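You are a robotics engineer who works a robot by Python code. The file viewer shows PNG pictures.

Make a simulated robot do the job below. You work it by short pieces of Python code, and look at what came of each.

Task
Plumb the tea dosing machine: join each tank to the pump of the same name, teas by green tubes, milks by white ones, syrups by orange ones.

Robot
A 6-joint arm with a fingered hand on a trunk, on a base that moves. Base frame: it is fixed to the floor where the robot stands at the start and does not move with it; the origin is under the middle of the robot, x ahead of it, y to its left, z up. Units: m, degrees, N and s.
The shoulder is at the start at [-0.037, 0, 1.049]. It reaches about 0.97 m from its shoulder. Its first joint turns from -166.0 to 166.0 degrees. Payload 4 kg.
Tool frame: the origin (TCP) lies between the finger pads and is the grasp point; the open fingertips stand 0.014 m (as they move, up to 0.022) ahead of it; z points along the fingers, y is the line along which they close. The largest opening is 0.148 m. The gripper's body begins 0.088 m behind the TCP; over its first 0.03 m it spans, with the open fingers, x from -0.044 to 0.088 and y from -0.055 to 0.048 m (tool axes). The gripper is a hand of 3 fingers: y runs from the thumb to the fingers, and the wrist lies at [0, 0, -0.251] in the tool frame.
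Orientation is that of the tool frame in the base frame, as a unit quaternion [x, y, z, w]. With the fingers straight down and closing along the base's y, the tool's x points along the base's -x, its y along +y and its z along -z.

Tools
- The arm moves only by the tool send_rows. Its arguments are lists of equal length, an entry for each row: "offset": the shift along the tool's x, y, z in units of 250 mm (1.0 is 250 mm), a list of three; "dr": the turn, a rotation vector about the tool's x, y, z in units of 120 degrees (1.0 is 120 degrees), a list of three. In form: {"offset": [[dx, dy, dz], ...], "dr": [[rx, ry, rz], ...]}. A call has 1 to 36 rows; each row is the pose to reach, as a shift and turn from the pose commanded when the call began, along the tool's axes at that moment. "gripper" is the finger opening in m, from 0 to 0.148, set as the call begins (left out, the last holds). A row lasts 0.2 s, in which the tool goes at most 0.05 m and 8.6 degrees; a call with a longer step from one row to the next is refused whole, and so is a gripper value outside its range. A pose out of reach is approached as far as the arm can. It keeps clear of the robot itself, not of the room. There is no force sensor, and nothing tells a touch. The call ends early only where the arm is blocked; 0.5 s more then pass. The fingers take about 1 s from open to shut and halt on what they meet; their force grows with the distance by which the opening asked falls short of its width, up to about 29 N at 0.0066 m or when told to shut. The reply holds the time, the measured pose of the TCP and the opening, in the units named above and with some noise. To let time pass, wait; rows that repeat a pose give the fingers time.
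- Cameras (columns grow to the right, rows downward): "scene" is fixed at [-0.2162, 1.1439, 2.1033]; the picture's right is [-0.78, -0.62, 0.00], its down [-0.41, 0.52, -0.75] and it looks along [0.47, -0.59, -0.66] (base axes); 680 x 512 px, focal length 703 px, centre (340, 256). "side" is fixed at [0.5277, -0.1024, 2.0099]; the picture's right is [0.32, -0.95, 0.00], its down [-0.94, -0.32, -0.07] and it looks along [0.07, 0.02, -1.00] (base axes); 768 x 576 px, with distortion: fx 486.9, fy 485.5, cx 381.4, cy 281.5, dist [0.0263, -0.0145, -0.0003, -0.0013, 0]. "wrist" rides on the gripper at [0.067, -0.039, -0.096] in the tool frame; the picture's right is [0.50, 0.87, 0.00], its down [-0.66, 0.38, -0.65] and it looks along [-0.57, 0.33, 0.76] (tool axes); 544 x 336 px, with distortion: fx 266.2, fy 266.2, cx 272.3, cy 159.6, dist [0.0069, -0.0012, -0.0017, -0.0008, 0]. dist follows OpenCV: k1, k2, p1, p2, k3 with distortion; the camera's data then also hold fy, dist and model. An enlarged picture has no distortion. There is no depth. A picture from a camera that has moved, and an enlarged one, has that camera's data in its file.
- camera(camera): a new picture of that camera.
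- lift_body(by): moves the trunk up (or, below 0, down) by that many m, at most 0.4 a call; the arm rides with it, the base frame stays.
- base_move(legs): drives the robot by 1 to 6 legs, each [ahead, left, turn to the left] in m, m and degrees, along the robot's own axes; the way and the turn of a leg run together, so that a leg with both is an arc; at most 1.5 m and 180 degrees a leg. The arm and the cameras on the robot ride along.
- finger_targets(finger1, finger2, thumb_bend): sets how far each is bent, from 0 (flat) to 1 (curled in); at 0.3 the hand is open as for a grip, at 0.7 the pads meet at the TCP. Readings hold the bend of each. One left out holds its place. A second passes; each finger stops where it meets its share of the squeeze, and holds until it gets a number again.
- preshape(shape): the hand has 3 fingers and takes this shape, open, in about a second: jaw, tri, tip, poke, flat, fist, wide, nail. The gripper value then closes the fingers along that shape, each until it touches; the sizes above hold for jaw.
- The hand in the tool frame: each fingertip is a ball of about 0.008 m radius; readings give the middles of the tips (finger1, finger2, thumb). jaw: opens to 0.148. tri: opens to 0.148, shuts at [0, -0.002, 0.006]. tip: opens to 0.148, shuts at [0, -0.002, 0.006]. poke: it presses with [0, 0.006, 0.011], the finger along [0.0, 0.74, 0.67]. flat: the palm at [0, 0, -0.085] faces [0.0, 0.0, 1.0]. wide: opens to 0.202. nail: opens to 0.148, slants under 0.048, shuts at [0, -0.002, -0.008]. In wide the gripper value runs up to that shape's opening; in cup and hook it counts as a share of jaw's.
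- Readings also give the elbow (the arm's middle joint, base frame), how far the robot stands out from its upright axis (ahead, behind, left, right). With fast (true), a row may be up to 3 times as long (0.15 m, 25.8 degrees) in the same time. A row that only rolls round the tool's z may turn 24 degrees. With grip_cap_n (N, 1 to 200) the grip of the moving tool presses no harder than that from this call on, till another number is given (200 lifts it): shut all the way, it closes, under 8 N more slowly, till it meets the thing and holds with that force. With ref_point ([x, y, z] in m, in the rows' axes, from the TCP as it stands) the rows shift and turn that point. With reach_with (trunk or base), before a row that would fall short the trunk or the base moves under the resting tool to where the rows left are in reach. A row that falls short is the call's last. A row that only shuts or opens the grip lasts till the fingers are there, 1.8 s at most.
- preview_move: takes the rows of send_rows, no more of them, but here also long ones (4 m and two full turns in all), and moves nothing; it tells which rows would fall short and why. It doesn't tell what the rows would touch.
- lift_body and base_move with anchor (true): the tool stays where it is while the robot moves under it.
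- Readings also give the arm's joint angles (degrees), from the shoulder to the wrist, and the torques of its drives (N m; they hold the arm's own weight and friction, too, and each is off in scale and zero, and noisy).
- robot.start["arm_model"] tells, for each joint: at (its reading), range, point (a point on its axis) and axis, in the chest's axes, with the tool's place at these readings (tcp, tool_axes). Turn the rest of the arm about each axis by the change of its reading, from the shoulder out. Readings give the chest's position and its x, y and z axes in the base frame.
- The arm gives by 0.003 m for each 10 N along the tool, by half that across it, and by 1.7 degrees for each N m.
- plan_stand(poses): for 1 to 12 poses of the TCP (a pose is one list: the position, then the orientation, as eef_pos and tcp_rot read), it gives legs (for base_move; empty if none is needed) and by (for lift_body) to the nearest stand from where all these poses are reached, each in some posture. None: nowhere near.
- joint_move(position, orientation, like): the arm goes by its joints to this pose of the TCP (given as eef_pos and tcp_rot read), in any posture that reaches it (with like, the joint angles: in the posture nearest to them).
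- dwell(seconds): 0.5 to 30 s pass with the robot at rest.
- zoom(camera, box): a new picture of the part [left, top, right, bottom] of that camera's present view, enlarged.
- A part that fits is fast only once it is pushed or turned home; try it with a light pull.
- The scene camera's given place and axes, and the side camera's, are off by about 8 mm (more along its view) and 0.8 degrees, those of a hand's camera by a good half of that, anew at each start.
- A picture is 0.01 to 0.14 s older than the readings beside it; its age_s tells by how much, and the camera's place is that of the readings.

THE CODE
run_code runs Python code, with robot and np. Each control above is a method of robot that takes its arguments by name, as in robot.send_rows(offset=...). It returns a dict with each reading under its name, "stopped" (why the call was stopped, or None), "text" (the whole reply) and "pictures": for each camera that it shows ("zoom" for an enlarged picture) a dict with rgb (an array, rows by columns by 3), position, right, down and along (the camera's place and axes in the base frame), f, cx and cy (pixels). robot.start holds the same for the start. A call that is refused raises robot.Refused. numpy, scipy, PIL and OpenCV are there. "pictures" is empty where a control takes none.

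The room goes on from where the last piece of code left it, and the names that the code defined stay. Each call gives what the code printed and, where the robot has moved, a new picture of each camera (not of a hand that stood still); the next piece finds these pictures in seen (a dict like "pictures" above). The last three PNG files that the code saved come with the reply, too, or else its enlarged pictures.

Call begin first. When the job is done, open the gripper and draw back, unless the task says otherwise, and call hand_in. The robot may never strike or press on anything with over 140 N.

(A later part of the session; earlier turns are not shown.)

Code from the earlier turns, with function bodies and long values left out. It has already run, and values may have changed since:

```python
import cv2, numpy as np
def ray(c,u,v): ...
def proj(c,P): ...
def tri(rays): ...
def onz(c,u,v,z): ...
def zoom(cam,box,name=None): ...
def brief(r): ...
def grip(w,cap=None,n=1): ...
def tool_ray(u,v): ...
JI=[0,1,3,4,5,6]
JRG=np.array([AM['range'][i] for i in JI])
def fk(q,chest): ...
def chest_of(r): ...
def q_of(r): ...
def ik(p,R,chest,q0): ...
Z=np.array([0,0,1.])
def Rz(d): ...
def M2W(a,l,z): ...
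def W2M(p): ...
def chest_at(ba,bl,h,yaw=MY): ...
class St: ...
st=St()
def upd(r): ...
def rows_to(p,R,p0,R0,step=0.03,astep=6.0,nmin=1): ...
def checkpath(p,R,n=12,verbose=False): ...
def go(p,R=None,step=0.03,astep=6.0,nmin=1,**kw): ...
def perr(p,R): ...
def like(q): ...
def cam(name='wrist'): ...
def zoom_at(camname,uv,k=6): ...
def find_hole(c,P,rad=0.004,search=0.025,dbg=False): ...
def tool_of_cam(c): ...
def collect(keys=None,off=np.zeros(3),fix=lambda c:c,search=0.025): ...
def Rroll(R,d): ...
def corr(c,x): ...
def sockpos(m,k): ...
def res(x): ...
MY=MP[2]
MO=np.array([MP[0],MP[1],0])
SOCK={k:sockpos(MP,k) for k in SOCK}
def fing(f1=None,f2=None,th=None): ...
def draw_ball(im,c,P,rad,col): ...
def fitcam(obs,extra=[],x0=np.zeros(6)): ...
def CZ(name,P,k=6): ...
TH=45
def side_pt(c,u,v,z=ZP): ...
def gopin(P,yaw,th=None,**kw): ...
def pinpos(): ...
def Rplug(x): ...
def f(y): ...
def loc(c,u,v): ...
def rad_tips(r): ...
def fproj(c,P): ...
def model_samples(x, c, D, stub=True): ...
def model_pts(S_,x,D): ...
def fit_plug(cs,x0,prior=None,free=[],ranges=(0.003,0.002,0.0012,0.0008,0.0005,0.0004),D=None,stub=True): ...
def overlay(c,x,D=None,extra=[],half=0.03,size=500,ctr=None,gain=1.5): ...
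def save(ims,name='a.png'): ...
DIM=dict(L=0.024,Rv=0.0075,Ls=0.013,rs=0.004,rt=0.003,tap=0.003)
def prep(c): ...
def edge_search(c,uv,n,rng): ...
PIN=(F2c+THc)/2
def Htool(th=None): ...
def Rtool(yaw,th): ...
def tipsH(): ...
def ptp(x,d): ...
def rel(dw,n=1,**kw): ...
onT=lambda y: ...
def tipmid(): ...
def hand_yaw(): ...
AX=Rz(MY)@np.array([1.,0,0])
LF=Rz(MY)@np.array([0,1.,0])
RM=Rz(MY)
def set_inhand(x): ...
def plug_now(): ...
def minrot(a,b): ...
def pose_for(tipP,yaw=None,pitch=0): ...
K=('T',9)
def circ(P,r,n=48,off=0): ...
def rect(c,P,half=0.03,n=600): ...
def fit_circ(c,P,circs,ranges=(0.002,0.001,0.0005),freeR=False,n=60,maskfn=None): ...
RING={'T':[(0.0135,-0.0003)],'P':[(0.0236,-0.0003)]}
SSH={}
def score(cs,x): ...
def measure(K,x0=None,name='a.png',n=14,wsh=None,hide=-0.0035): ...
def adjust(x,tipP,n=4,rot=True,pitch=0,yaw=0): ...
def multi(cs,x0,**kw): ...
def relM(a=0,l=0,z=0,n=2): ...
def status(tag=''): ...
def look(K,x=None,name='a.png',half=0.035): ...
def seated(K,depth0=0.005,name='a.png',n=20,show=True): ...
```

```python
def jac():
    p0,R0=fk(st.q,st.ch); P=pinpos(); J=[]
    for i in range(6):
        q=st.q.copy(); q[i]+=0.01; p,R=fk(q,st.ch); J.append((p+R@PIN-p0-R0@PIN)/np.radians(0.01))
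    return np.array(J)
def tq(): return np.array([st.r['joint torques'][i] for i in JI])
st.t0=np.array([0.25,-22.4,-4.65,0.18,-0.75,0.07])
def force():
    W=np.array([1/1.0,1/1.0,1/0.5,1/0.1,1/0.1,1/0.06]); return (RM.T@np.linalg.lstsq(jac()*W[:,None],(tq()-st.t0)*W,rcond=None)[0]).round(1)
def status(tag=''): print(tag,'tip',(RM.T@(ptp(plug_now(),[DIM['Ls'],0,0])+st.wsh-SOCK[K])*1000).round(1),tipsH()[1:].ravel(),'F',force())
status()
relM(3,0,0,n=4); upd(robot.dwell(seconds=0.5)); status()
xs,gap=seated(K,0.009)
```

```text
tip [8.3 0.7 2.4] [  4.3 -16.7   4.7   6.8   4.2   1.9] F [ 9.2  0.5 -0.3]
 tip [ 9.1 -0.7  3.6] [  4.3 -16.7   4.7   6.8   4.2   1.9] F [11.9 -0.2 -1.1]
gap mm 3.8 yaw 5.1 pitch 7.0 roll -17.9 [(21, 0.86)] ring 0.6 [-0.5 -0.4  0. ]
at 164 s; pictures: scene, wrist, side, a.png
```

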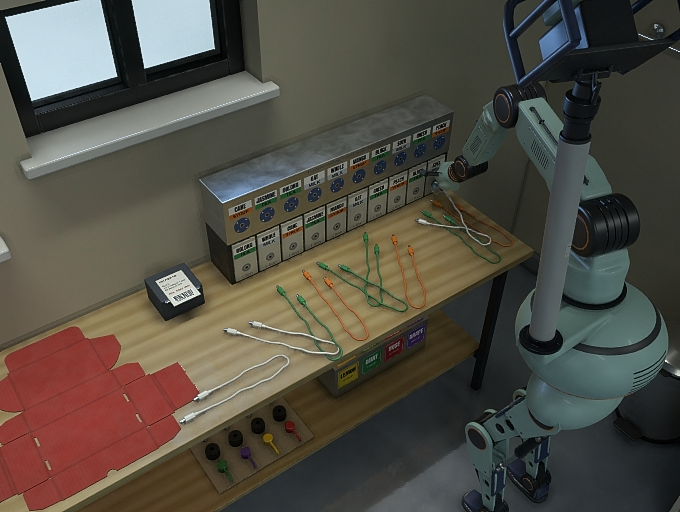

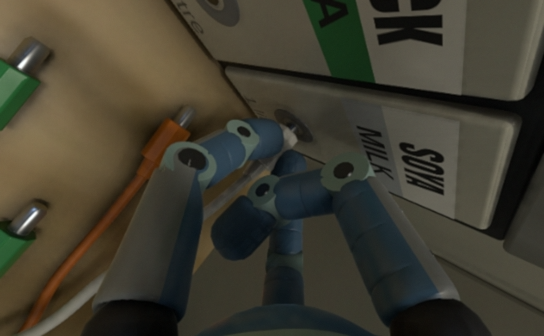

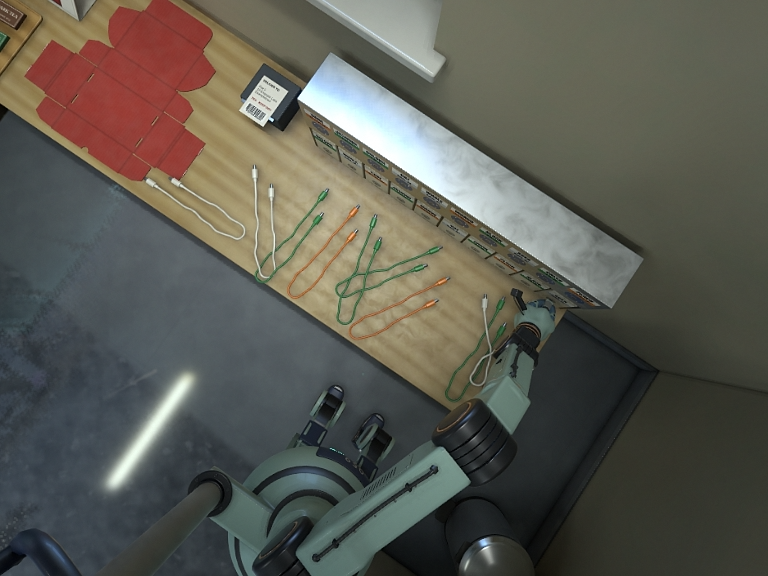

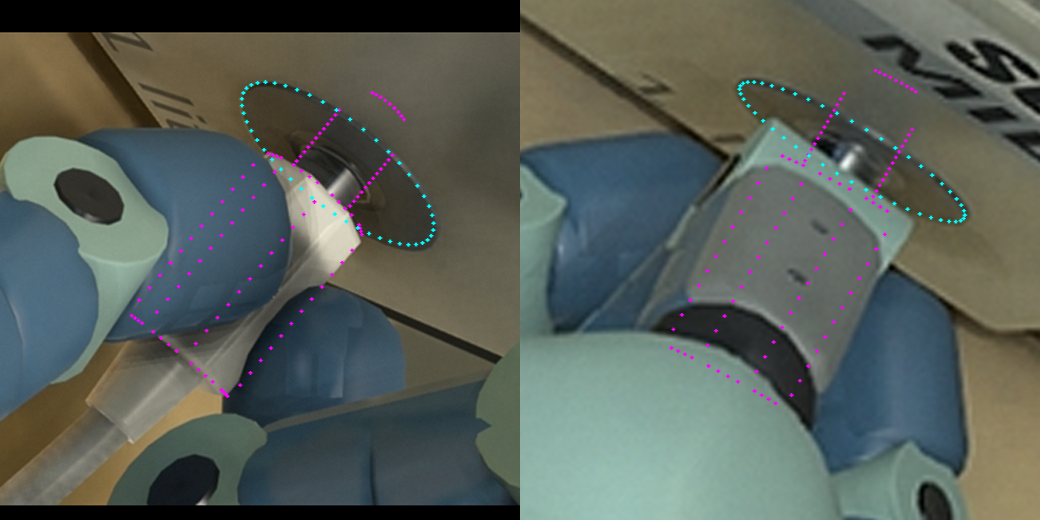

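```python
for i in range(2):
    relM(2.5,0,0,n=3); status()
upd(robot.dwell(seconds=0.5)); status()
xs,gap=seated(K,0.011)
```

```text
tip [11.8 -0.5  2.5] [  4.8 -16.5   4.5   6.8   4.2   1.9] F [14.5 -0.  -2.8]
 tip [18.5 -6.8  7.5] [ 1.4 -9.4  0.2  2.5 -1.3 11.7] F [ 3.8 14.3 -6.2]
 tip [18.5 -6.6  7.5] [ 1.4 -9.4  0.2  2.7 -0.7 10.8] F [ 3.9 14.  -6.6]
gap mm -1.1 yaw 8.8 pitch 13.3 roll -2.4 [(19, 0.84)] ring 0.67 [-0.7 -0.4 -0.1]
at 166 s; pictures: scene, wrist, side, a.png
```

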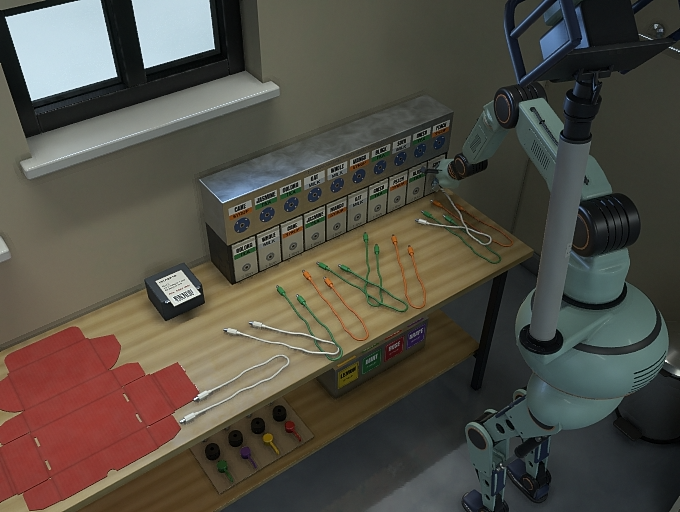

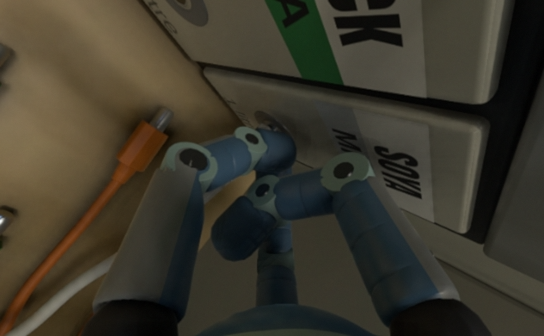

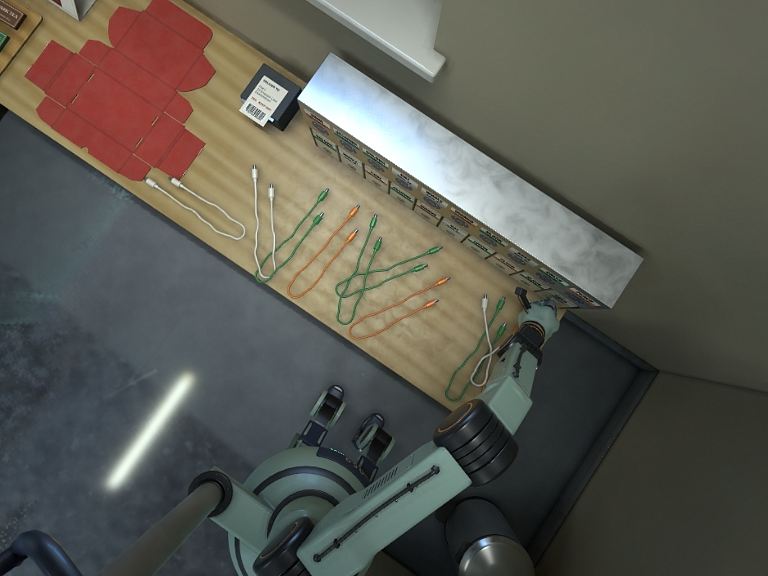

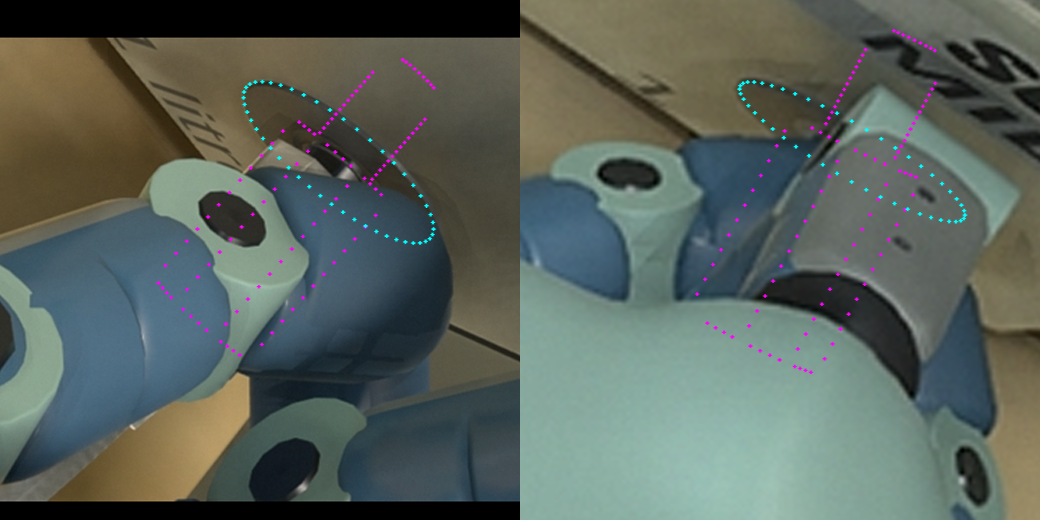

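```python
fing(None,0.6,0.565); status(); fing(None,0.6,0.565); status()
relM(-25,0,0,n=5); upd(robot.dwell(seconds=0.5)); status()
xs,gap=seated(K,0.011)
```

```text
tip [20.6 -0.8  2.3] [ -7.1 -24.7  -5.8  -1.8  22.8  -4.1] F [-1.2  0.9  1.7]
 tip [20.5 -0.8  2.3] [ -5.  -23.1  -1.9  -1.2  21.4  -4.1] F [-1.1  0.4  1.5]
 tip [-4.1 -1.1  2.2] [ -5.  -23.1  -1.9  -1.2  21.4  -4.1] F [-0.8  0.6  0.9]
gap mm 3.5 yaw -1.3 pitch 1.5 roll -24.7 [(36, 0.97)] ring 0.57 [-2.  -1.4 -0. ]
at 170 s; pictures: scene, wrist, side, a.png
```

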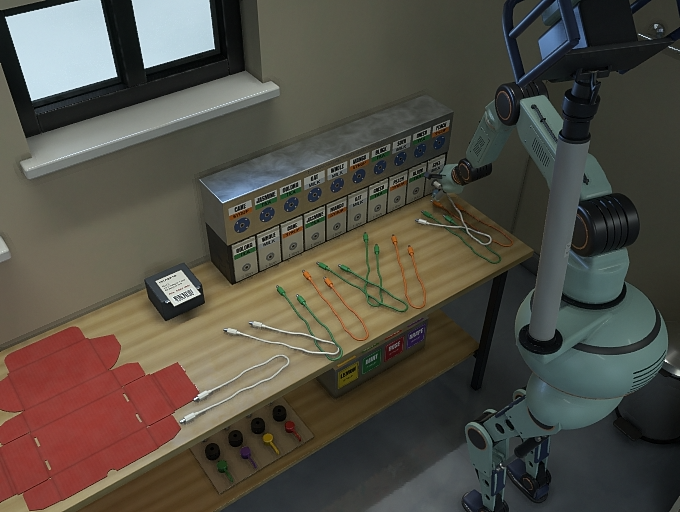

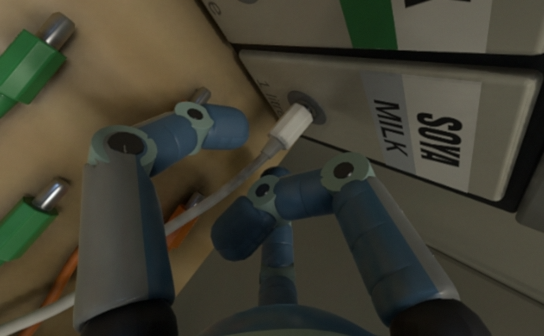

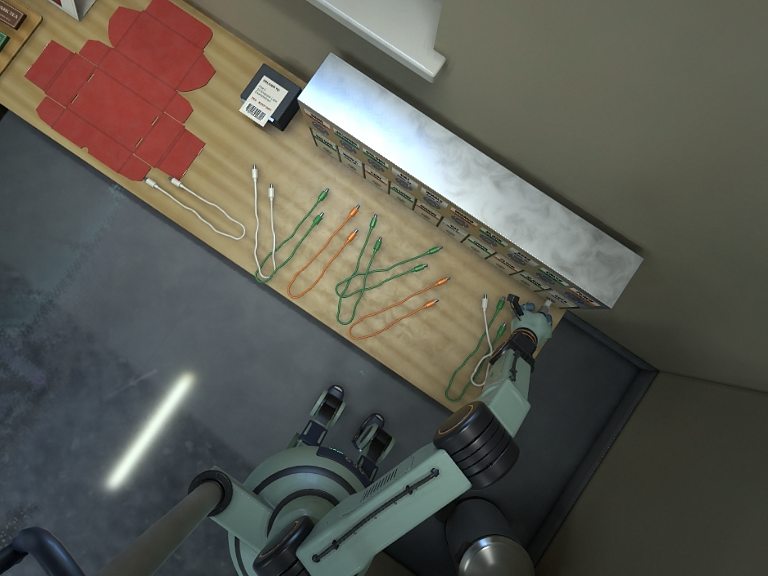

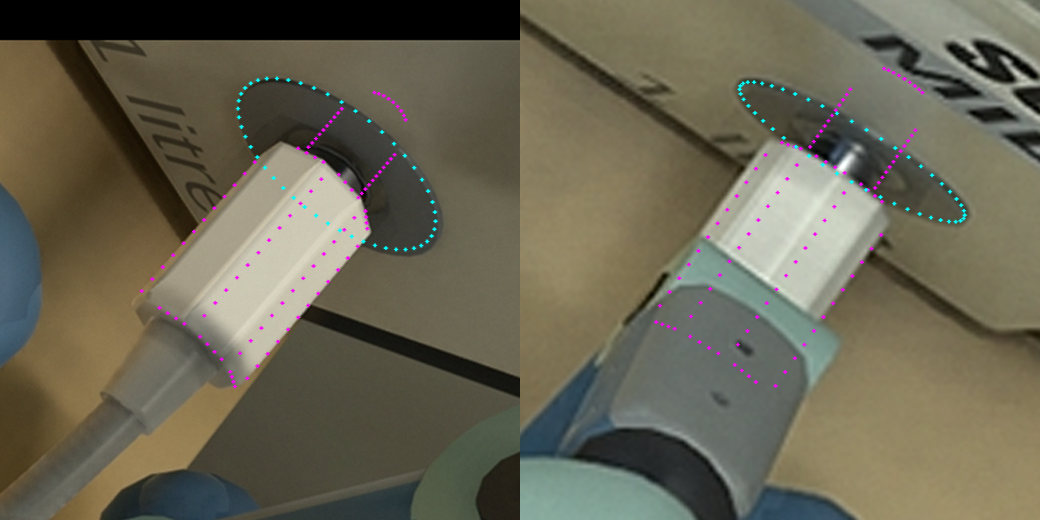

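```python
def gopinM(K,a,l,z,**kw): return gopin(SOCK[K]-st.wsh+RM@np.array([a,l,z])/1000,MY,**kw)
def tipsM(K): 
    t=st.p+np.array(st.r['fingertips'])@st.R.T+st.wsh-SOCK[K]; return (t[1:]@RM*1000).round(1).ravel()
def status(tag=''): print(tag,'tips',tipsM(K),'F',force())
st.wsh=RM@np.array([-0.0009,-0.0003,-0.0003])
gopinM(K,-3.5-24-5-7,0,-3,step=0.005); upd(robot.dwell(seconds=0.5)); st.t0=tq(); status()
fing(None,0.74,0.72); status(); upd(robot.dwell(seconds=0.5)); status(); print(tipsH())
look(K,xs);
```

```text
tips [-44.4 -21.6  -4.5 -40.5  22.9  -6.6] F [0. 0. 0.]
 tips [-38.  -12.4  -0.1 -37.1   4.4   2.9] F [ 5.  -6.4  2.2]
 tips [-38.3 -12.4   0.1 -37.8   5.7   2.3] F [ 7.1 -7.5  0.2]
[[-42.3  10.3  24.9]
 [  4.6 -17.    4.2]
 [  5.1   1.1   6.4]]
at 173 s; pictures: scene, wrist, side, a.png
```

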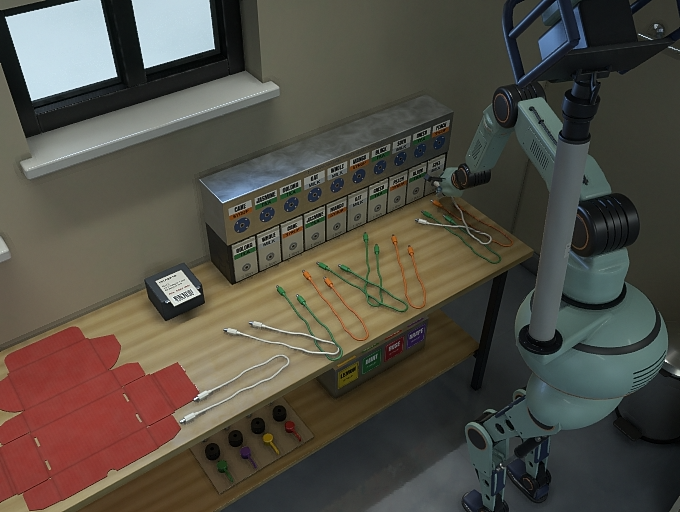

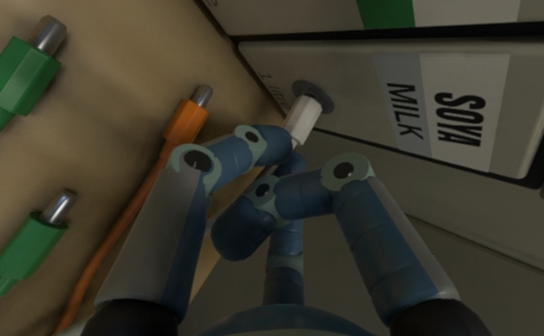

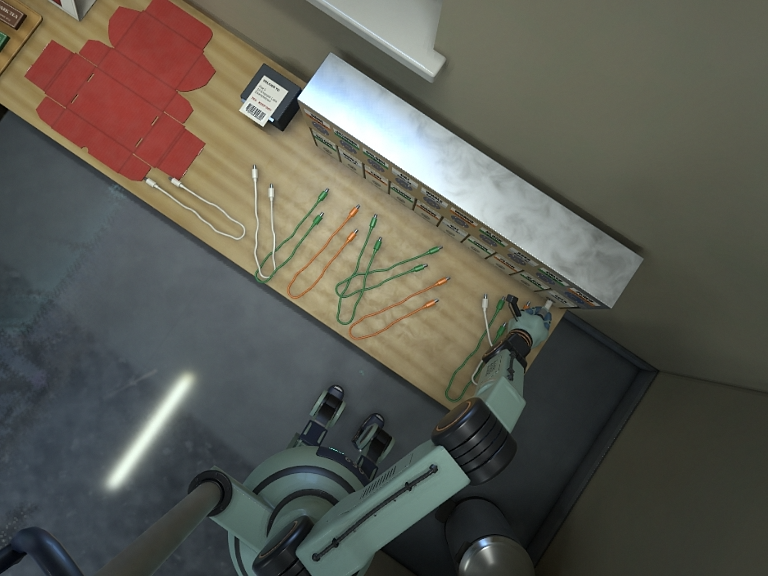

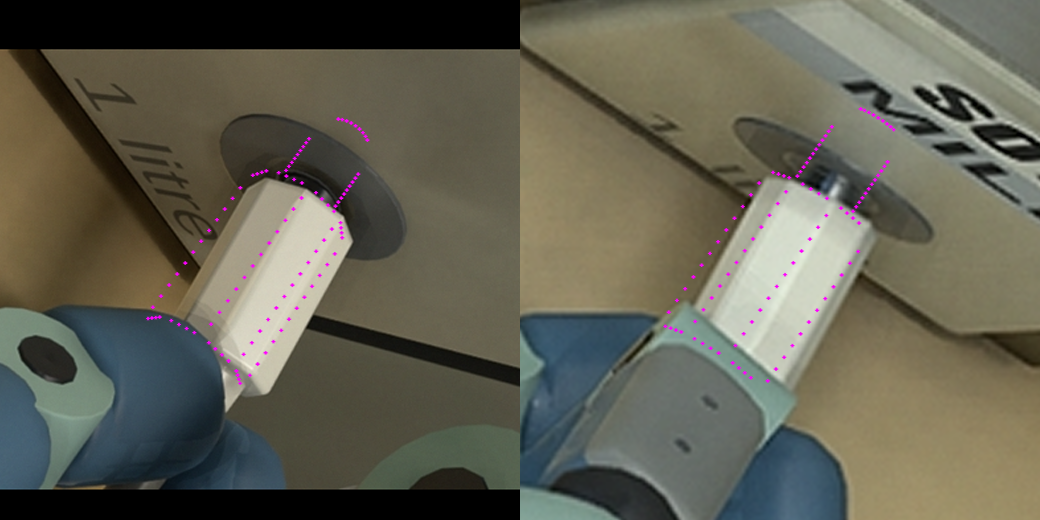

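```python
relM(0,6,0,n=3); status()
for i in range(5):
    F=force(); relM(3,np.clip(-F[1]*0.25,-1.5,1.5),np.clip(-F[2]*0.15,-1,1),n=3); status()
    if force()[0]>21: break
upd(robot.dwell(seconds=0.5)); status()
xs,gap=seated(K,0.011)
```

```text
tips [-37.1 -13.3   1.3 -38.1   5.5   3.5] F [ 6.4 -0.9  0.9]
 tips [-35.8 -10.8   1.5 -36.2   6.8   4.2] F [11.2 -0.8  0.7]
 tips [-35.5 -11.9  -0.3 -35.9   5.7   2.4] F [10.9  0.2  1.7]
 tips [-35.  -11.8  -0.5 -35.4   5.8   2.2] F [17.8 -1.4  0.4]
 tips [-31.8 -10.2  -0.7 -31.8   8.5   3.1] F [21.7 -1.5  2.2]
 tips [-31.7 -10.1  -0.7 -31.7   8.6   3.1] F [23.6 -1.8  0.7]
gap mm 1.0 yaw -2.6 pitch -5.1 roll -27.2 [(38, 0.68)] ring 0.5 [-1.9 -0.6 -0.7]
at 178 s; pictures: scene, wrist, side, a.png
```

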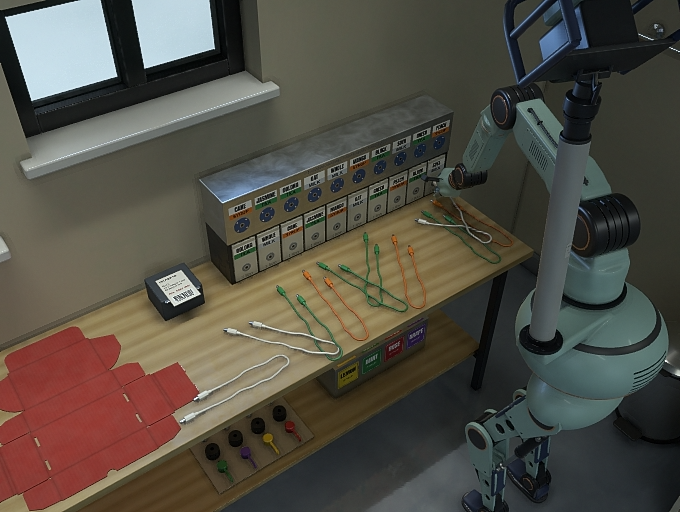

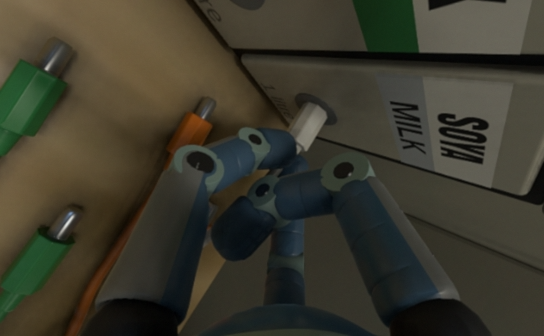

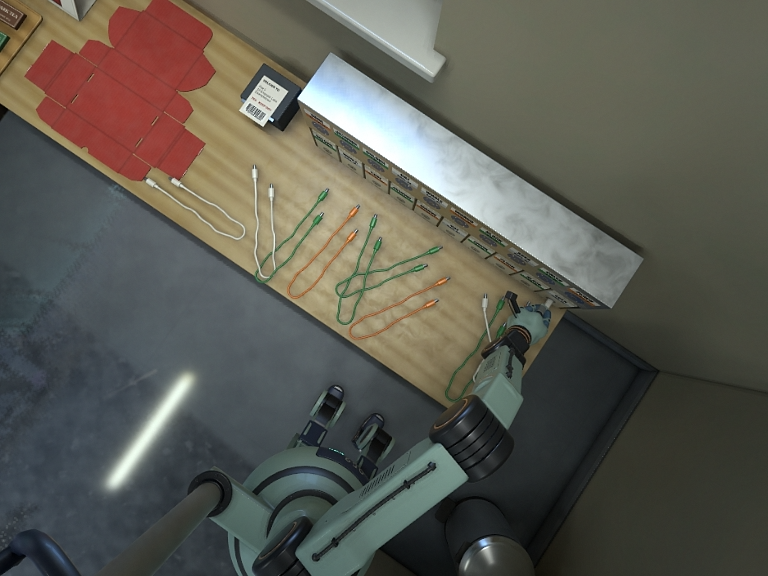

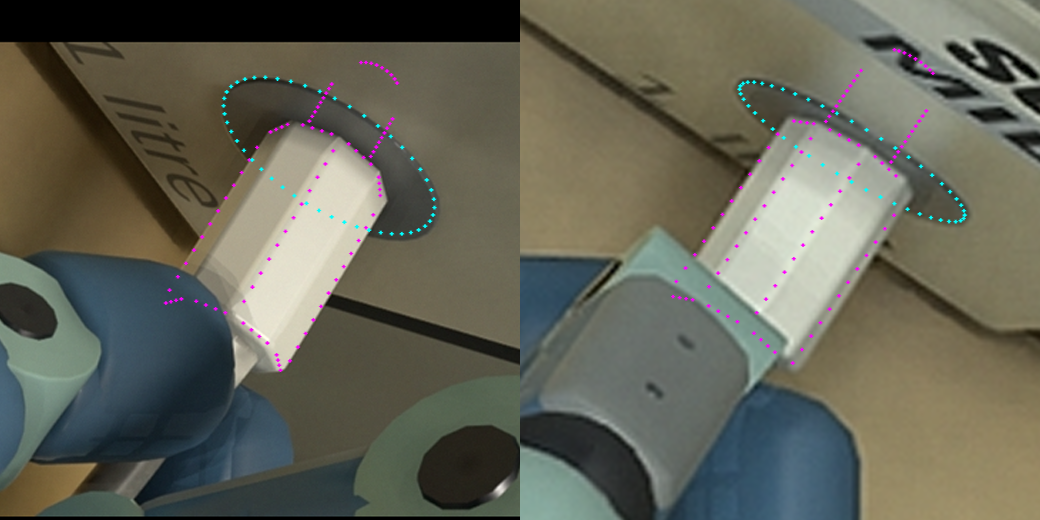

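```python
relM(2.5,0,-0.5,n=3); upd(robot.dwell(seconds=0.5)); status()
xs,gap=seated(K,0.012,name=None); im1=st.ims
for i in range(8):
    F=force(); relM(-3,np.clip(-F[1]*0.2,-1,1),0,n=2); status()
    if force()[0]<-3.5: break
fing(None,0.6,0.565); status()
gopinM(K,-48,0,6,step=0.005); upd(robot.dwell(seconds=0.5))
xs,gap=seated(K,0.012,name=None); save(np.vstack([np.hstack(im1),np.hstack(st.ims)]))
```

```text
tips [-30.2  -5.1  -3.  -30.5  14.3   1.8] F [13.   4.4 -1. ]
gap mm 0.6 yaw -5.4 pitch 0.6 roll 11.2 [(31, 0.81)] ring 0.5 [-1.5 -0.1 -0.9]
 tips [-29.3  -6.3  -3.4 -29.5  13.6   0.9] F [7.5 3.9 1.9]
 tips [-30.2  -5.8  -2.3 -32.   12.8   0.8] F [3.2 2.1 1.7]
 tips [-31.6  -7.4  -1.5 -33.7  10.4   3.7] F [0.9 1.6 1.8]
 tips [-30.6  -9.3  -1.3 -33.    9.8   3.4] F [-5.7  2.7  4.8]
 tips [-41.3 -18.6  -5.  -39.   27.5  -8.4] F [ 0.8 -0.4 -1. ]
gap mm 0.2 yaw -0.1 pitch 1.1 roll 4.1 [(36, 0.86)] ring 0.55 [-1.3 -0.5 -0.4]
at 185 s; pictures: scene, wrist, side, a.png
```

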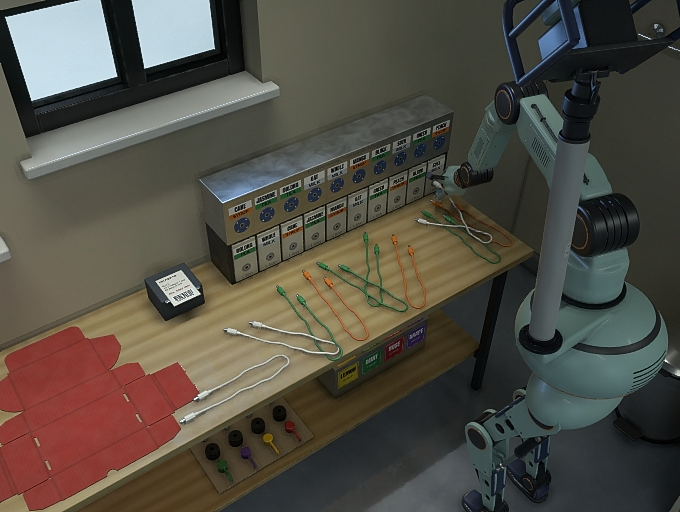

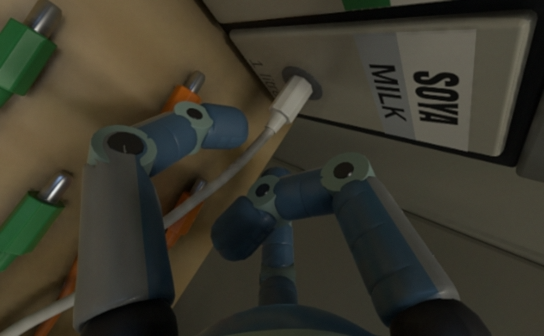

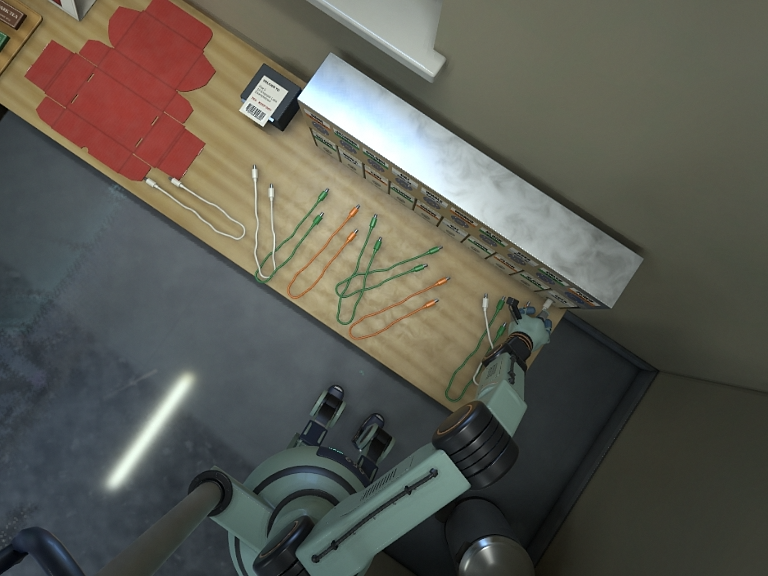

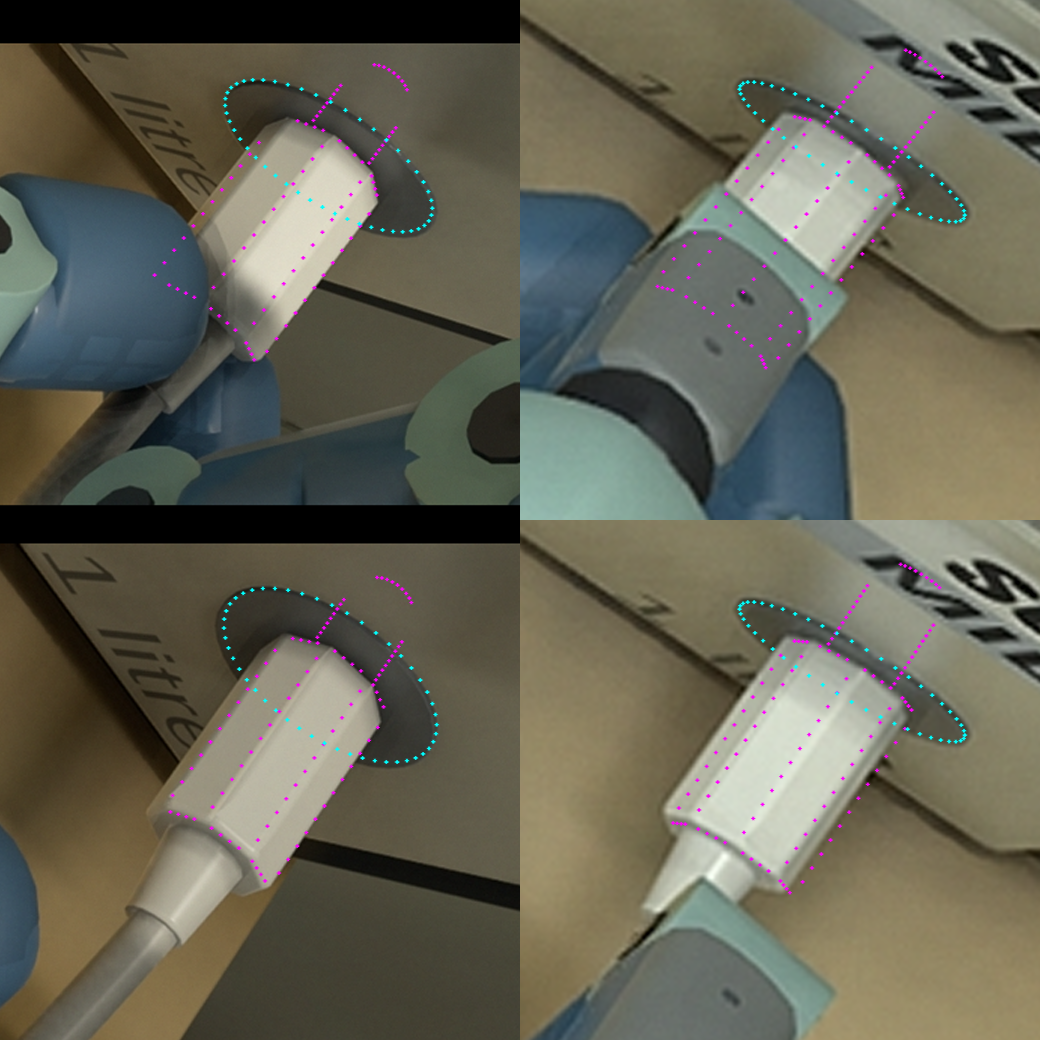

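```python
DONE={('T',9):'white'}
def topview(l0=0.45,l1=-0.80,a0=0.03,a1=-0.42,res=0.0008,z=0.713,name='a.png',k=3):
    ls=np.arange(l0,l1,-res); as_=np.arange(a0,a1,-res)
    G=MO+ls[None,:,None]*LF+as_[:,None,None]*AX+z*Z; out=np.zeros(G.shape,np.uint8); best=np.full(G.shape[:2],-1e9)
    n=max(1,int(np.ceil((l0-l1)/(0.9/k))))
    for lc in l0-(np.arange(n)+.5)*(l0-l1)/n:
        for ac in ([a0-0.12,a1+0.12] if k>2.6 else [(a0+a1)/2]):
            c=CZ('side',M2W(ac,lc,z),k); uv=fproj(c,G.reshape(-1,3)).reshape(*G.shape[:2],2).astype(np.float32)-0.5
            H,W=c['rgb'].shape[:2]; m=np.minimum(np.minimum(uv[...,0],W-uv[...,0]),np.minimum(uv[...,1],H-uv[...,1]))
            im=cv2.remap(c['rgb'],uv[...,0],uv[...,1],cv2.INTER_CUBIC); s=m>best; out[s]=im[s]; best[s]=m[s]
    for l in np.arange(np.floor(l0*20)/20,l1,-0.05):
        u=int((l0-l)/res); cv2.line(out,(u,out.shape[0]-10),(u,out.shape[0]),(255,255,0),1); cv2.putText(out,'%d'%round(l*1000),(u-15,out.shape[0]-14),0,0.4,(255,255,0),1)
        for a in np.arange(0,a1,-0.05): cv2.drawMarker(out,(u,int((a0-a)/res)),(0,0,255),cv2.MARKER_CROSS,5)
    for a in np.arange(0,a1,-0.05): cv2.putText(out,'%d'%round(a*1000),(2,int((a0-a)/res)+4),0,0.4,(255,255,0),1)
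    st.top=(l0,a0,res,z); save(out,name); return out
def tp(u,v): 
    l0,a0,res,z=st.top; return M2W(a0-v*res,l0-u*res,z)
relM(-15,0,45,n=4)
def park(l=-0.80,z=0.95):
    P=W2M(pinpos()); gopin(M2W(min(P[0],-0.09),P[1],max(P[2],0.84)),MY); gopin(M2W(-0.15,l,z),MY)
park(-0.82,0.90); print(st.q)
topview();
```

```text
[ 34.8  42.2 108.3 -36.8 -25.7  72.3]
at 189 s; pictures: scene, wrist, side, a.png
```

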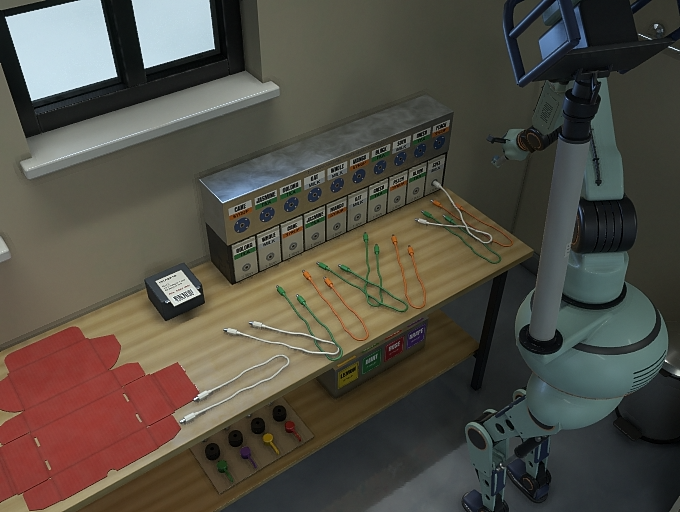

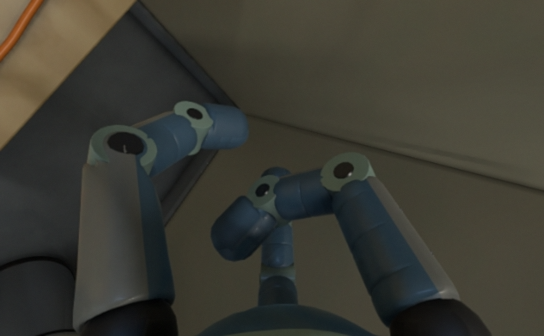

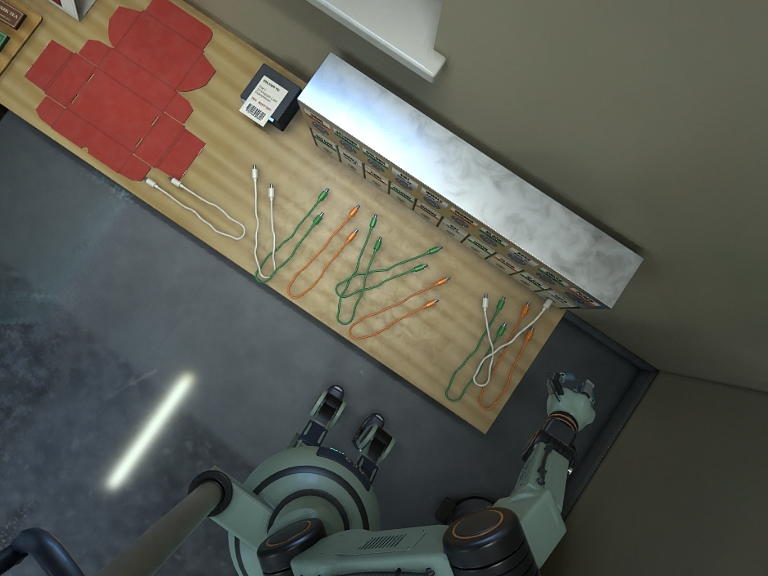

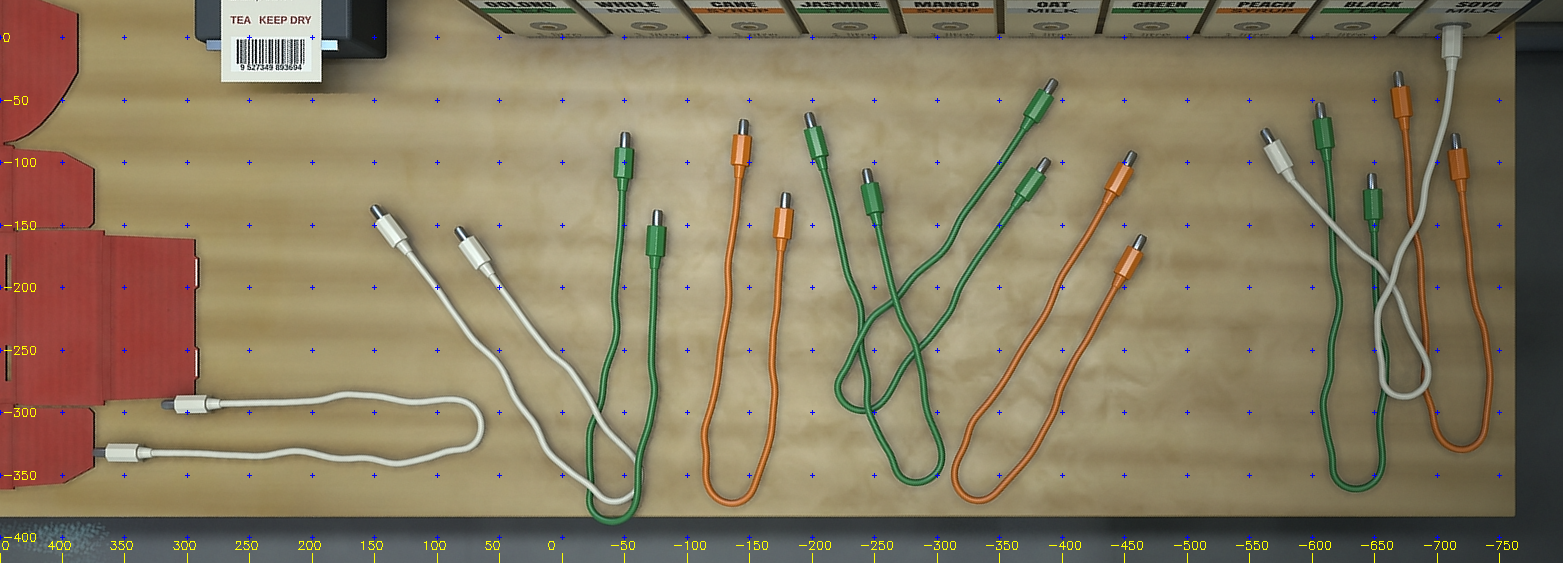

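```python
ZP=0.7130
def onT(y,z=None): return [(y[2]-(ZP if z is None else z))/3e-4,y[4]/1.0]
def locate(tipuv,rearuv,z=None):
    tip=tp(*tipuv); rear=tp(*rearuv); ax=(tip-rear)/np.linalg.norm(tip-rear)
    x0=np.r_[tip-0.013*ax,np.degrees(np.arctan2(ax[1],ax[0])),0,0]; cs=CZ('side',x0[:3])
    x,q_=multi([cs],x0,prior=lambda y:onT(y,z),n=6,sig=(.001,.001,0,3,0,8)); print('side',W2M(x[:3]),(x[3:]-[MY,0,0]).round(1),q_); st.ims=[overlay(cs,x,size=400,half=0.05,gain=1.1)]
    return x
def safe_go(P,yaw,th=None,**kw):
    R=Rtool(yaw,TH if th is None else th); p=np.array(P)-R@PIN; cp=checkpath(p,R)
    bad=cp[:,6].max()>1e-3 or (cp[:,:6]<JRG[:,0]+2).any() or (cp[:,:6]>JRG[:,1]-2).any() or np.abs(cp[:,4]).min()<8
    if bad: print(cp.round(3)); raise RuntimeError('bad path')
    return go(p,R,**kw)
OPEN=(0.63,0.595); WIDE=(0.6,0.565)
def hover(x,h=0.025,zc=0.80,z=None,back=0.015):
    G=ptp(x,[-back,0,0])
    if np.linalg.norm((pinpos()-G)[:2])>0.02:
        if pinpos()[2]<zc-0.005: go(st.p+[0,0,zc-pinpos()[2]])
        safe_go([G[0],G[1],zc],x[3])
    fing(1.0,*OPEN)
    safe_go(G+[0,0,h],x[3],step=0.015); upd(robot.dwell(seconds=0.5))
    cw=CZ('wrist',ptp(x,[-0.005,0,0]),4)
    x1,q_=multi([cw],x,prior=lambda y:onT(y,z),n=8,sig=(.001,.001,0,2,0,8)); print('wrist',W2M(x1[:3]),(x1[3:]-[MY,0,0]).round(1),q_,'d',(Rplug(x).T@(x1[:3]-x[:3])*1000).round(1),'q',st.q)
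    st.ims=st.ims[:1]+[overlay(cw,x1,size=400)]
    return x1
def grasp(x,back=0.015,dz=0.003,lift=0.03):
    G=ptp(x,[-back,0,0])
    gopin(G+[0,0,0.012],x[3],step=0.006); upd(robot.dwell(seconds=0.5)); e=pinpos()-G; st.t0=tq()
    rel([-e[0]*.7,-e[1]*.7,dz-0.012-0.7*(e[2]-0.012)],3); print('down',(Rz(x[3]).T@(pinpos()-G)*1000).round(1),tipsH()[1:].ravel(),force())
    fing(None,0.72,0.70); print('shut',tipsH()[1:].ravel()); fing(None,0.72,0.70); print('shut',tipsH()[1:].ravel())
    rel([0,0,lift],5); upd(robot.dwell(seconds=0.5))
    return inhand()
def inhand():
    m=tipmid(); yw=hand_yaw(); x0=np.r_[m+Rz(yw)@[0.016,-0.001,-0.003],yw,0,5]
    cw=CZ('wrist',ptp(x0,[-0.003,0,0]),4.5)
    def pri(y):
        d=Rplug([0,0,0,y[3],y[4],0]).T@(m-y[:3]); return [(d[1]-0.001)/0.001]
    x,q_=multi([cw],x0,prior=pri,n=16); t=tipsH()
    print('in hand: yaw',round(x[3]-yw,1),'pitch',round(x[4],1),'roll',round(x[5],1),'tips in plug',(Rplug([0,0,0,x[3],x[4],0]).T@(m-x[:3])*1000).round(1),'gap',round(np.linalg.norm(t[1]-t[2]),1),q_)
    set_inhand(x); st.ims=st.ims[:2]+[overlay(cw,x,size=400)]; save(st.ims); return x
x=locate((1266,130),(1286,170)); x=hover(x); save(st.ims)
```

```text
side [-0.0847 -0.5666  0.713 ] [28.7 -0.8 30.8] [(83, 0.88, 0.72)]
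wrist [-0.0838 -0.5674  0.713 ] [29.8 -0.5 28.4] [(34, 1.0, 0.74)] d [ 0.4 -0.9  0.6] q [ 14.1  62.5 102.8 -31.6 -39.   55.9]
at 194 s; pictures: scene, wrist, side, a.png
```

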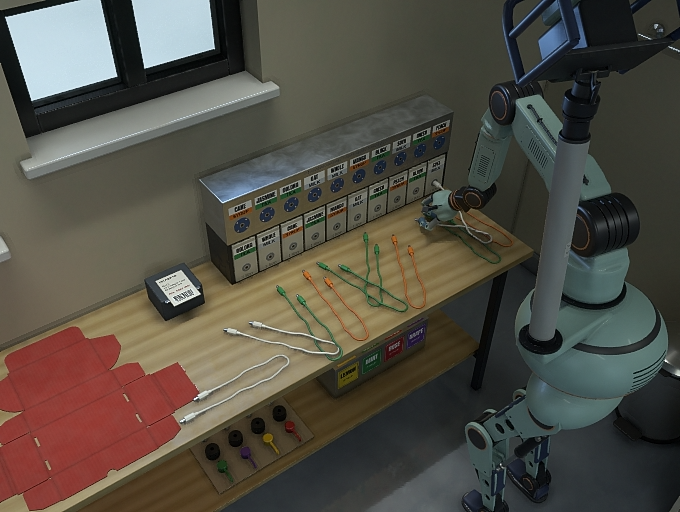

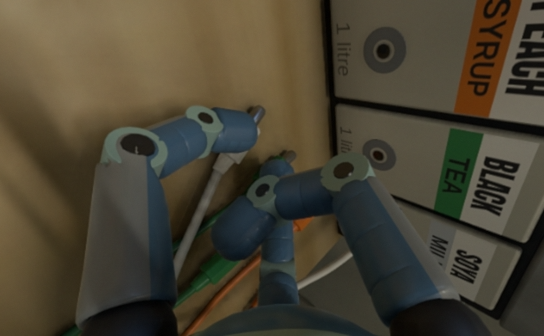

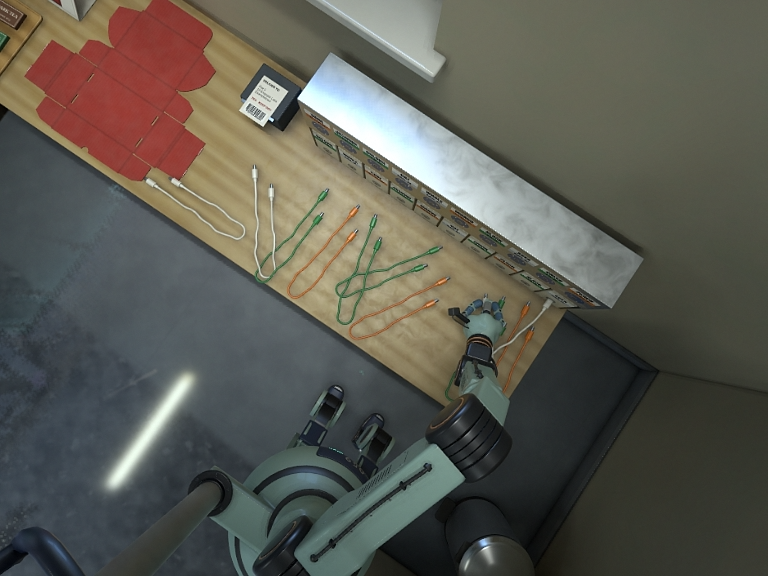

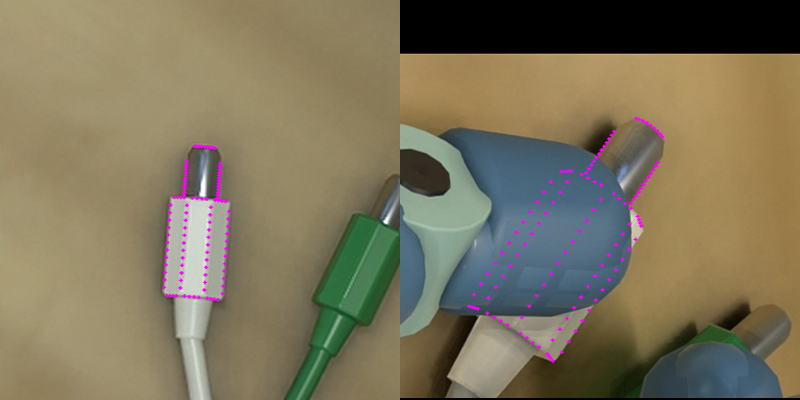

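```python
x=grasp(x)
def place(a,l,yaw,lift=0.03):
    p,R=pose_for(M2W(a,l,ZP+lift),MY+yaw); go(p,R,step=0.015,astep=4)
    p,R=pose_for(M2W(a,l,ZP+0.004),MY+yaw); go(p,R,step=0.008)
    fing(None,0.63,0.6); rel([0,0,0.05],4)
t=tipsH(); 
if 17<np.linalg.norm(t[1]-t[2])<27:
    place(-0.105,-0.503,20); park(-0.82,0.90); topview(-0.2,-0.8,name='b.png')
```

```text
down [0.5 1.4 3.8] [ -1.6 -19.4  -1.6  -1.   17.5  -1.9] [ 1.   0.  -1.6]
shut [  2.  -10.4   0.5   2.2  -1.7  12.1]
shut [ 3.6 -9.   1.7  2.6  4.6  6.3]
in hand: yaw 2.6 pitch 2.2 roll -6.5 tips in plug [-13.7   1.1   5.7] gap 14.4 [(49, 0.14, 0.15)]
at 202 s; pictures: scene, wrist, side, a.png
```

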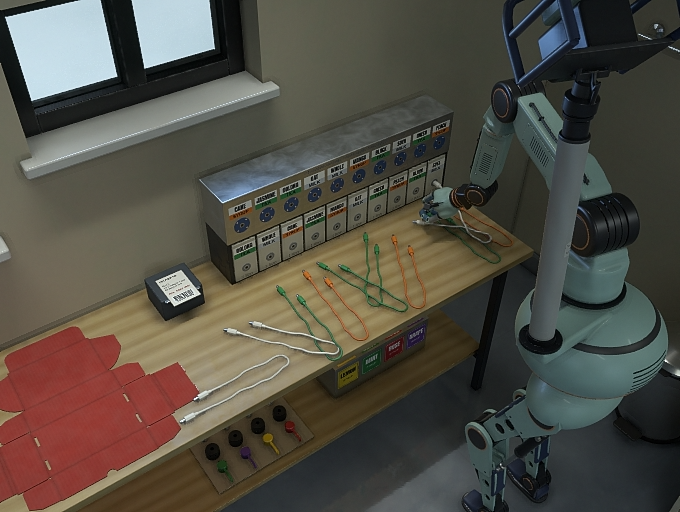

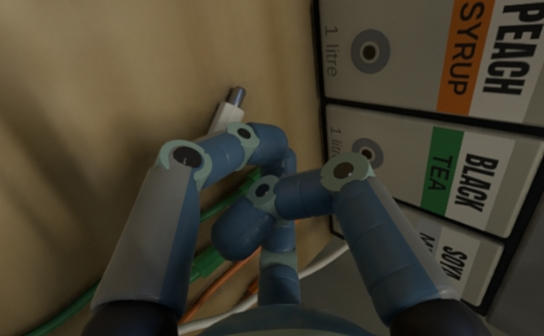

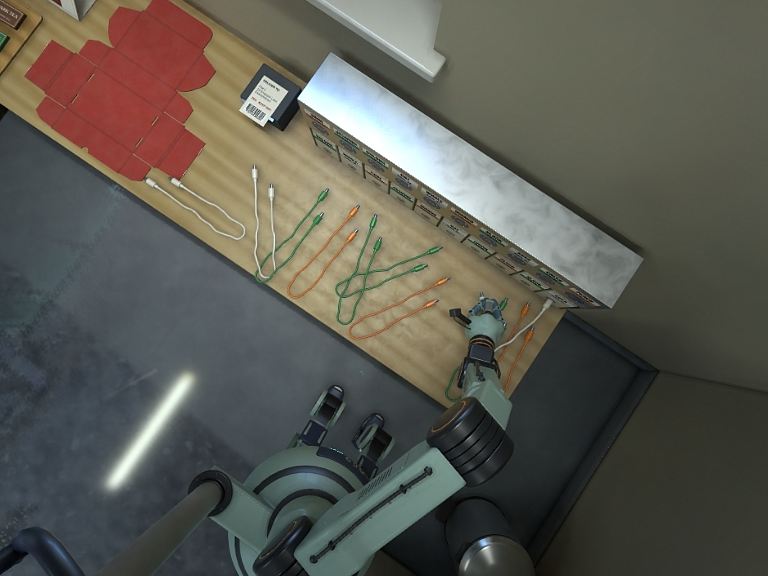

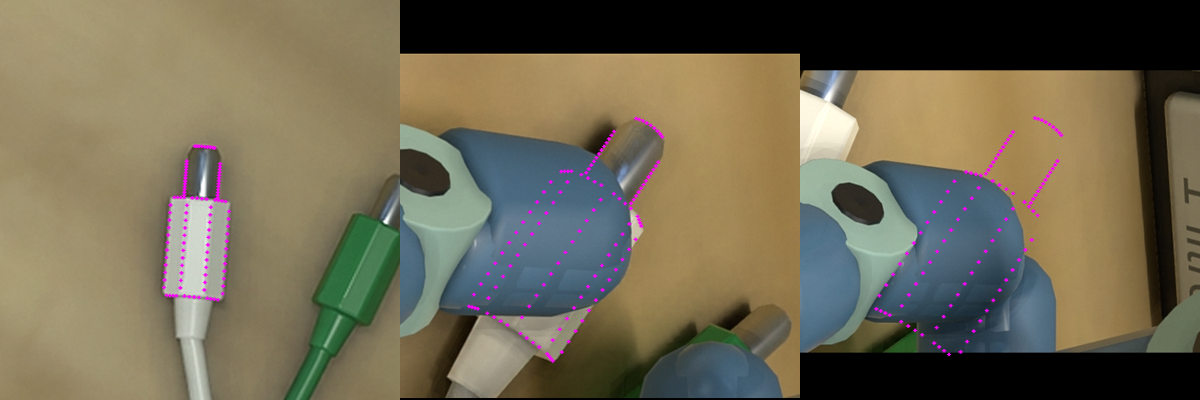

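```python
fing(None,*OPEN); rel([0,0,0.01],2); upd(robot.dwell(seconds=0.5))
x0=np.r_[M2W(-0.0838,-0.5674,ZP),MY+29.8,0,0]
cw=CZ('wrist',ptp(x0,[-0.005,0,0]),3.5)
x,q_=multi([cw],x0,prior=onT,n=20,sig=(.003,.003,0,5,0,15)); print(W2M(x[:3]),x[3:]-[MY,0,0],q_); st.ims=[overlay(cw,x,size=400)]
def touch_down(x,back=0.015):
    G=ptp(x,[-back,0,0]); G[2]=ZP if abs(G[2]-ZP)<0.0015 else G[2]
    gopin(G+[0,0,0.012],x[3],step=0.006); upd(robot.dwell(seconds=0.5)); e=pinpos()-G
    rel([-e[0]*.7,-e[1]*.7,0.0055-0.012-0.7*(e[2]-0.012)],3); st.t0=tq(); t0=tipsH()[1:]
    for i in range(7):
        rel([0,0,-0.001],1); t=tipsH()[1:]; F=force()
        print('  down',(Rz(x[3]).T@(pinpos()-G)*1000).round(1),t.ravel(),F)
        if (t-t0)[:,2].max()>1.0 and i>=1: break
    return G
if q_[0][2]>0.5:
    G=touch_down(x)
    for f2,th in [(0.655,0.62),(0.67,0.635),(0.68,0.645)]:
        fing(None,f2,th); print(f2,th,tipsH()[1:].ravel(),force())
    cw=CZ('wrist',ptp(x,[-0.005,0,0]),4); st.ims.append(overlay(cw,x,size=400))
save(st.ims)
```

```text
[-0.0812 -0.5611  0.713 ] [32.5678  0.3097  6.2218] [(48, 0.35, 0.29)]
at 204 s; pictures: scene, wrist, side, a.png
```

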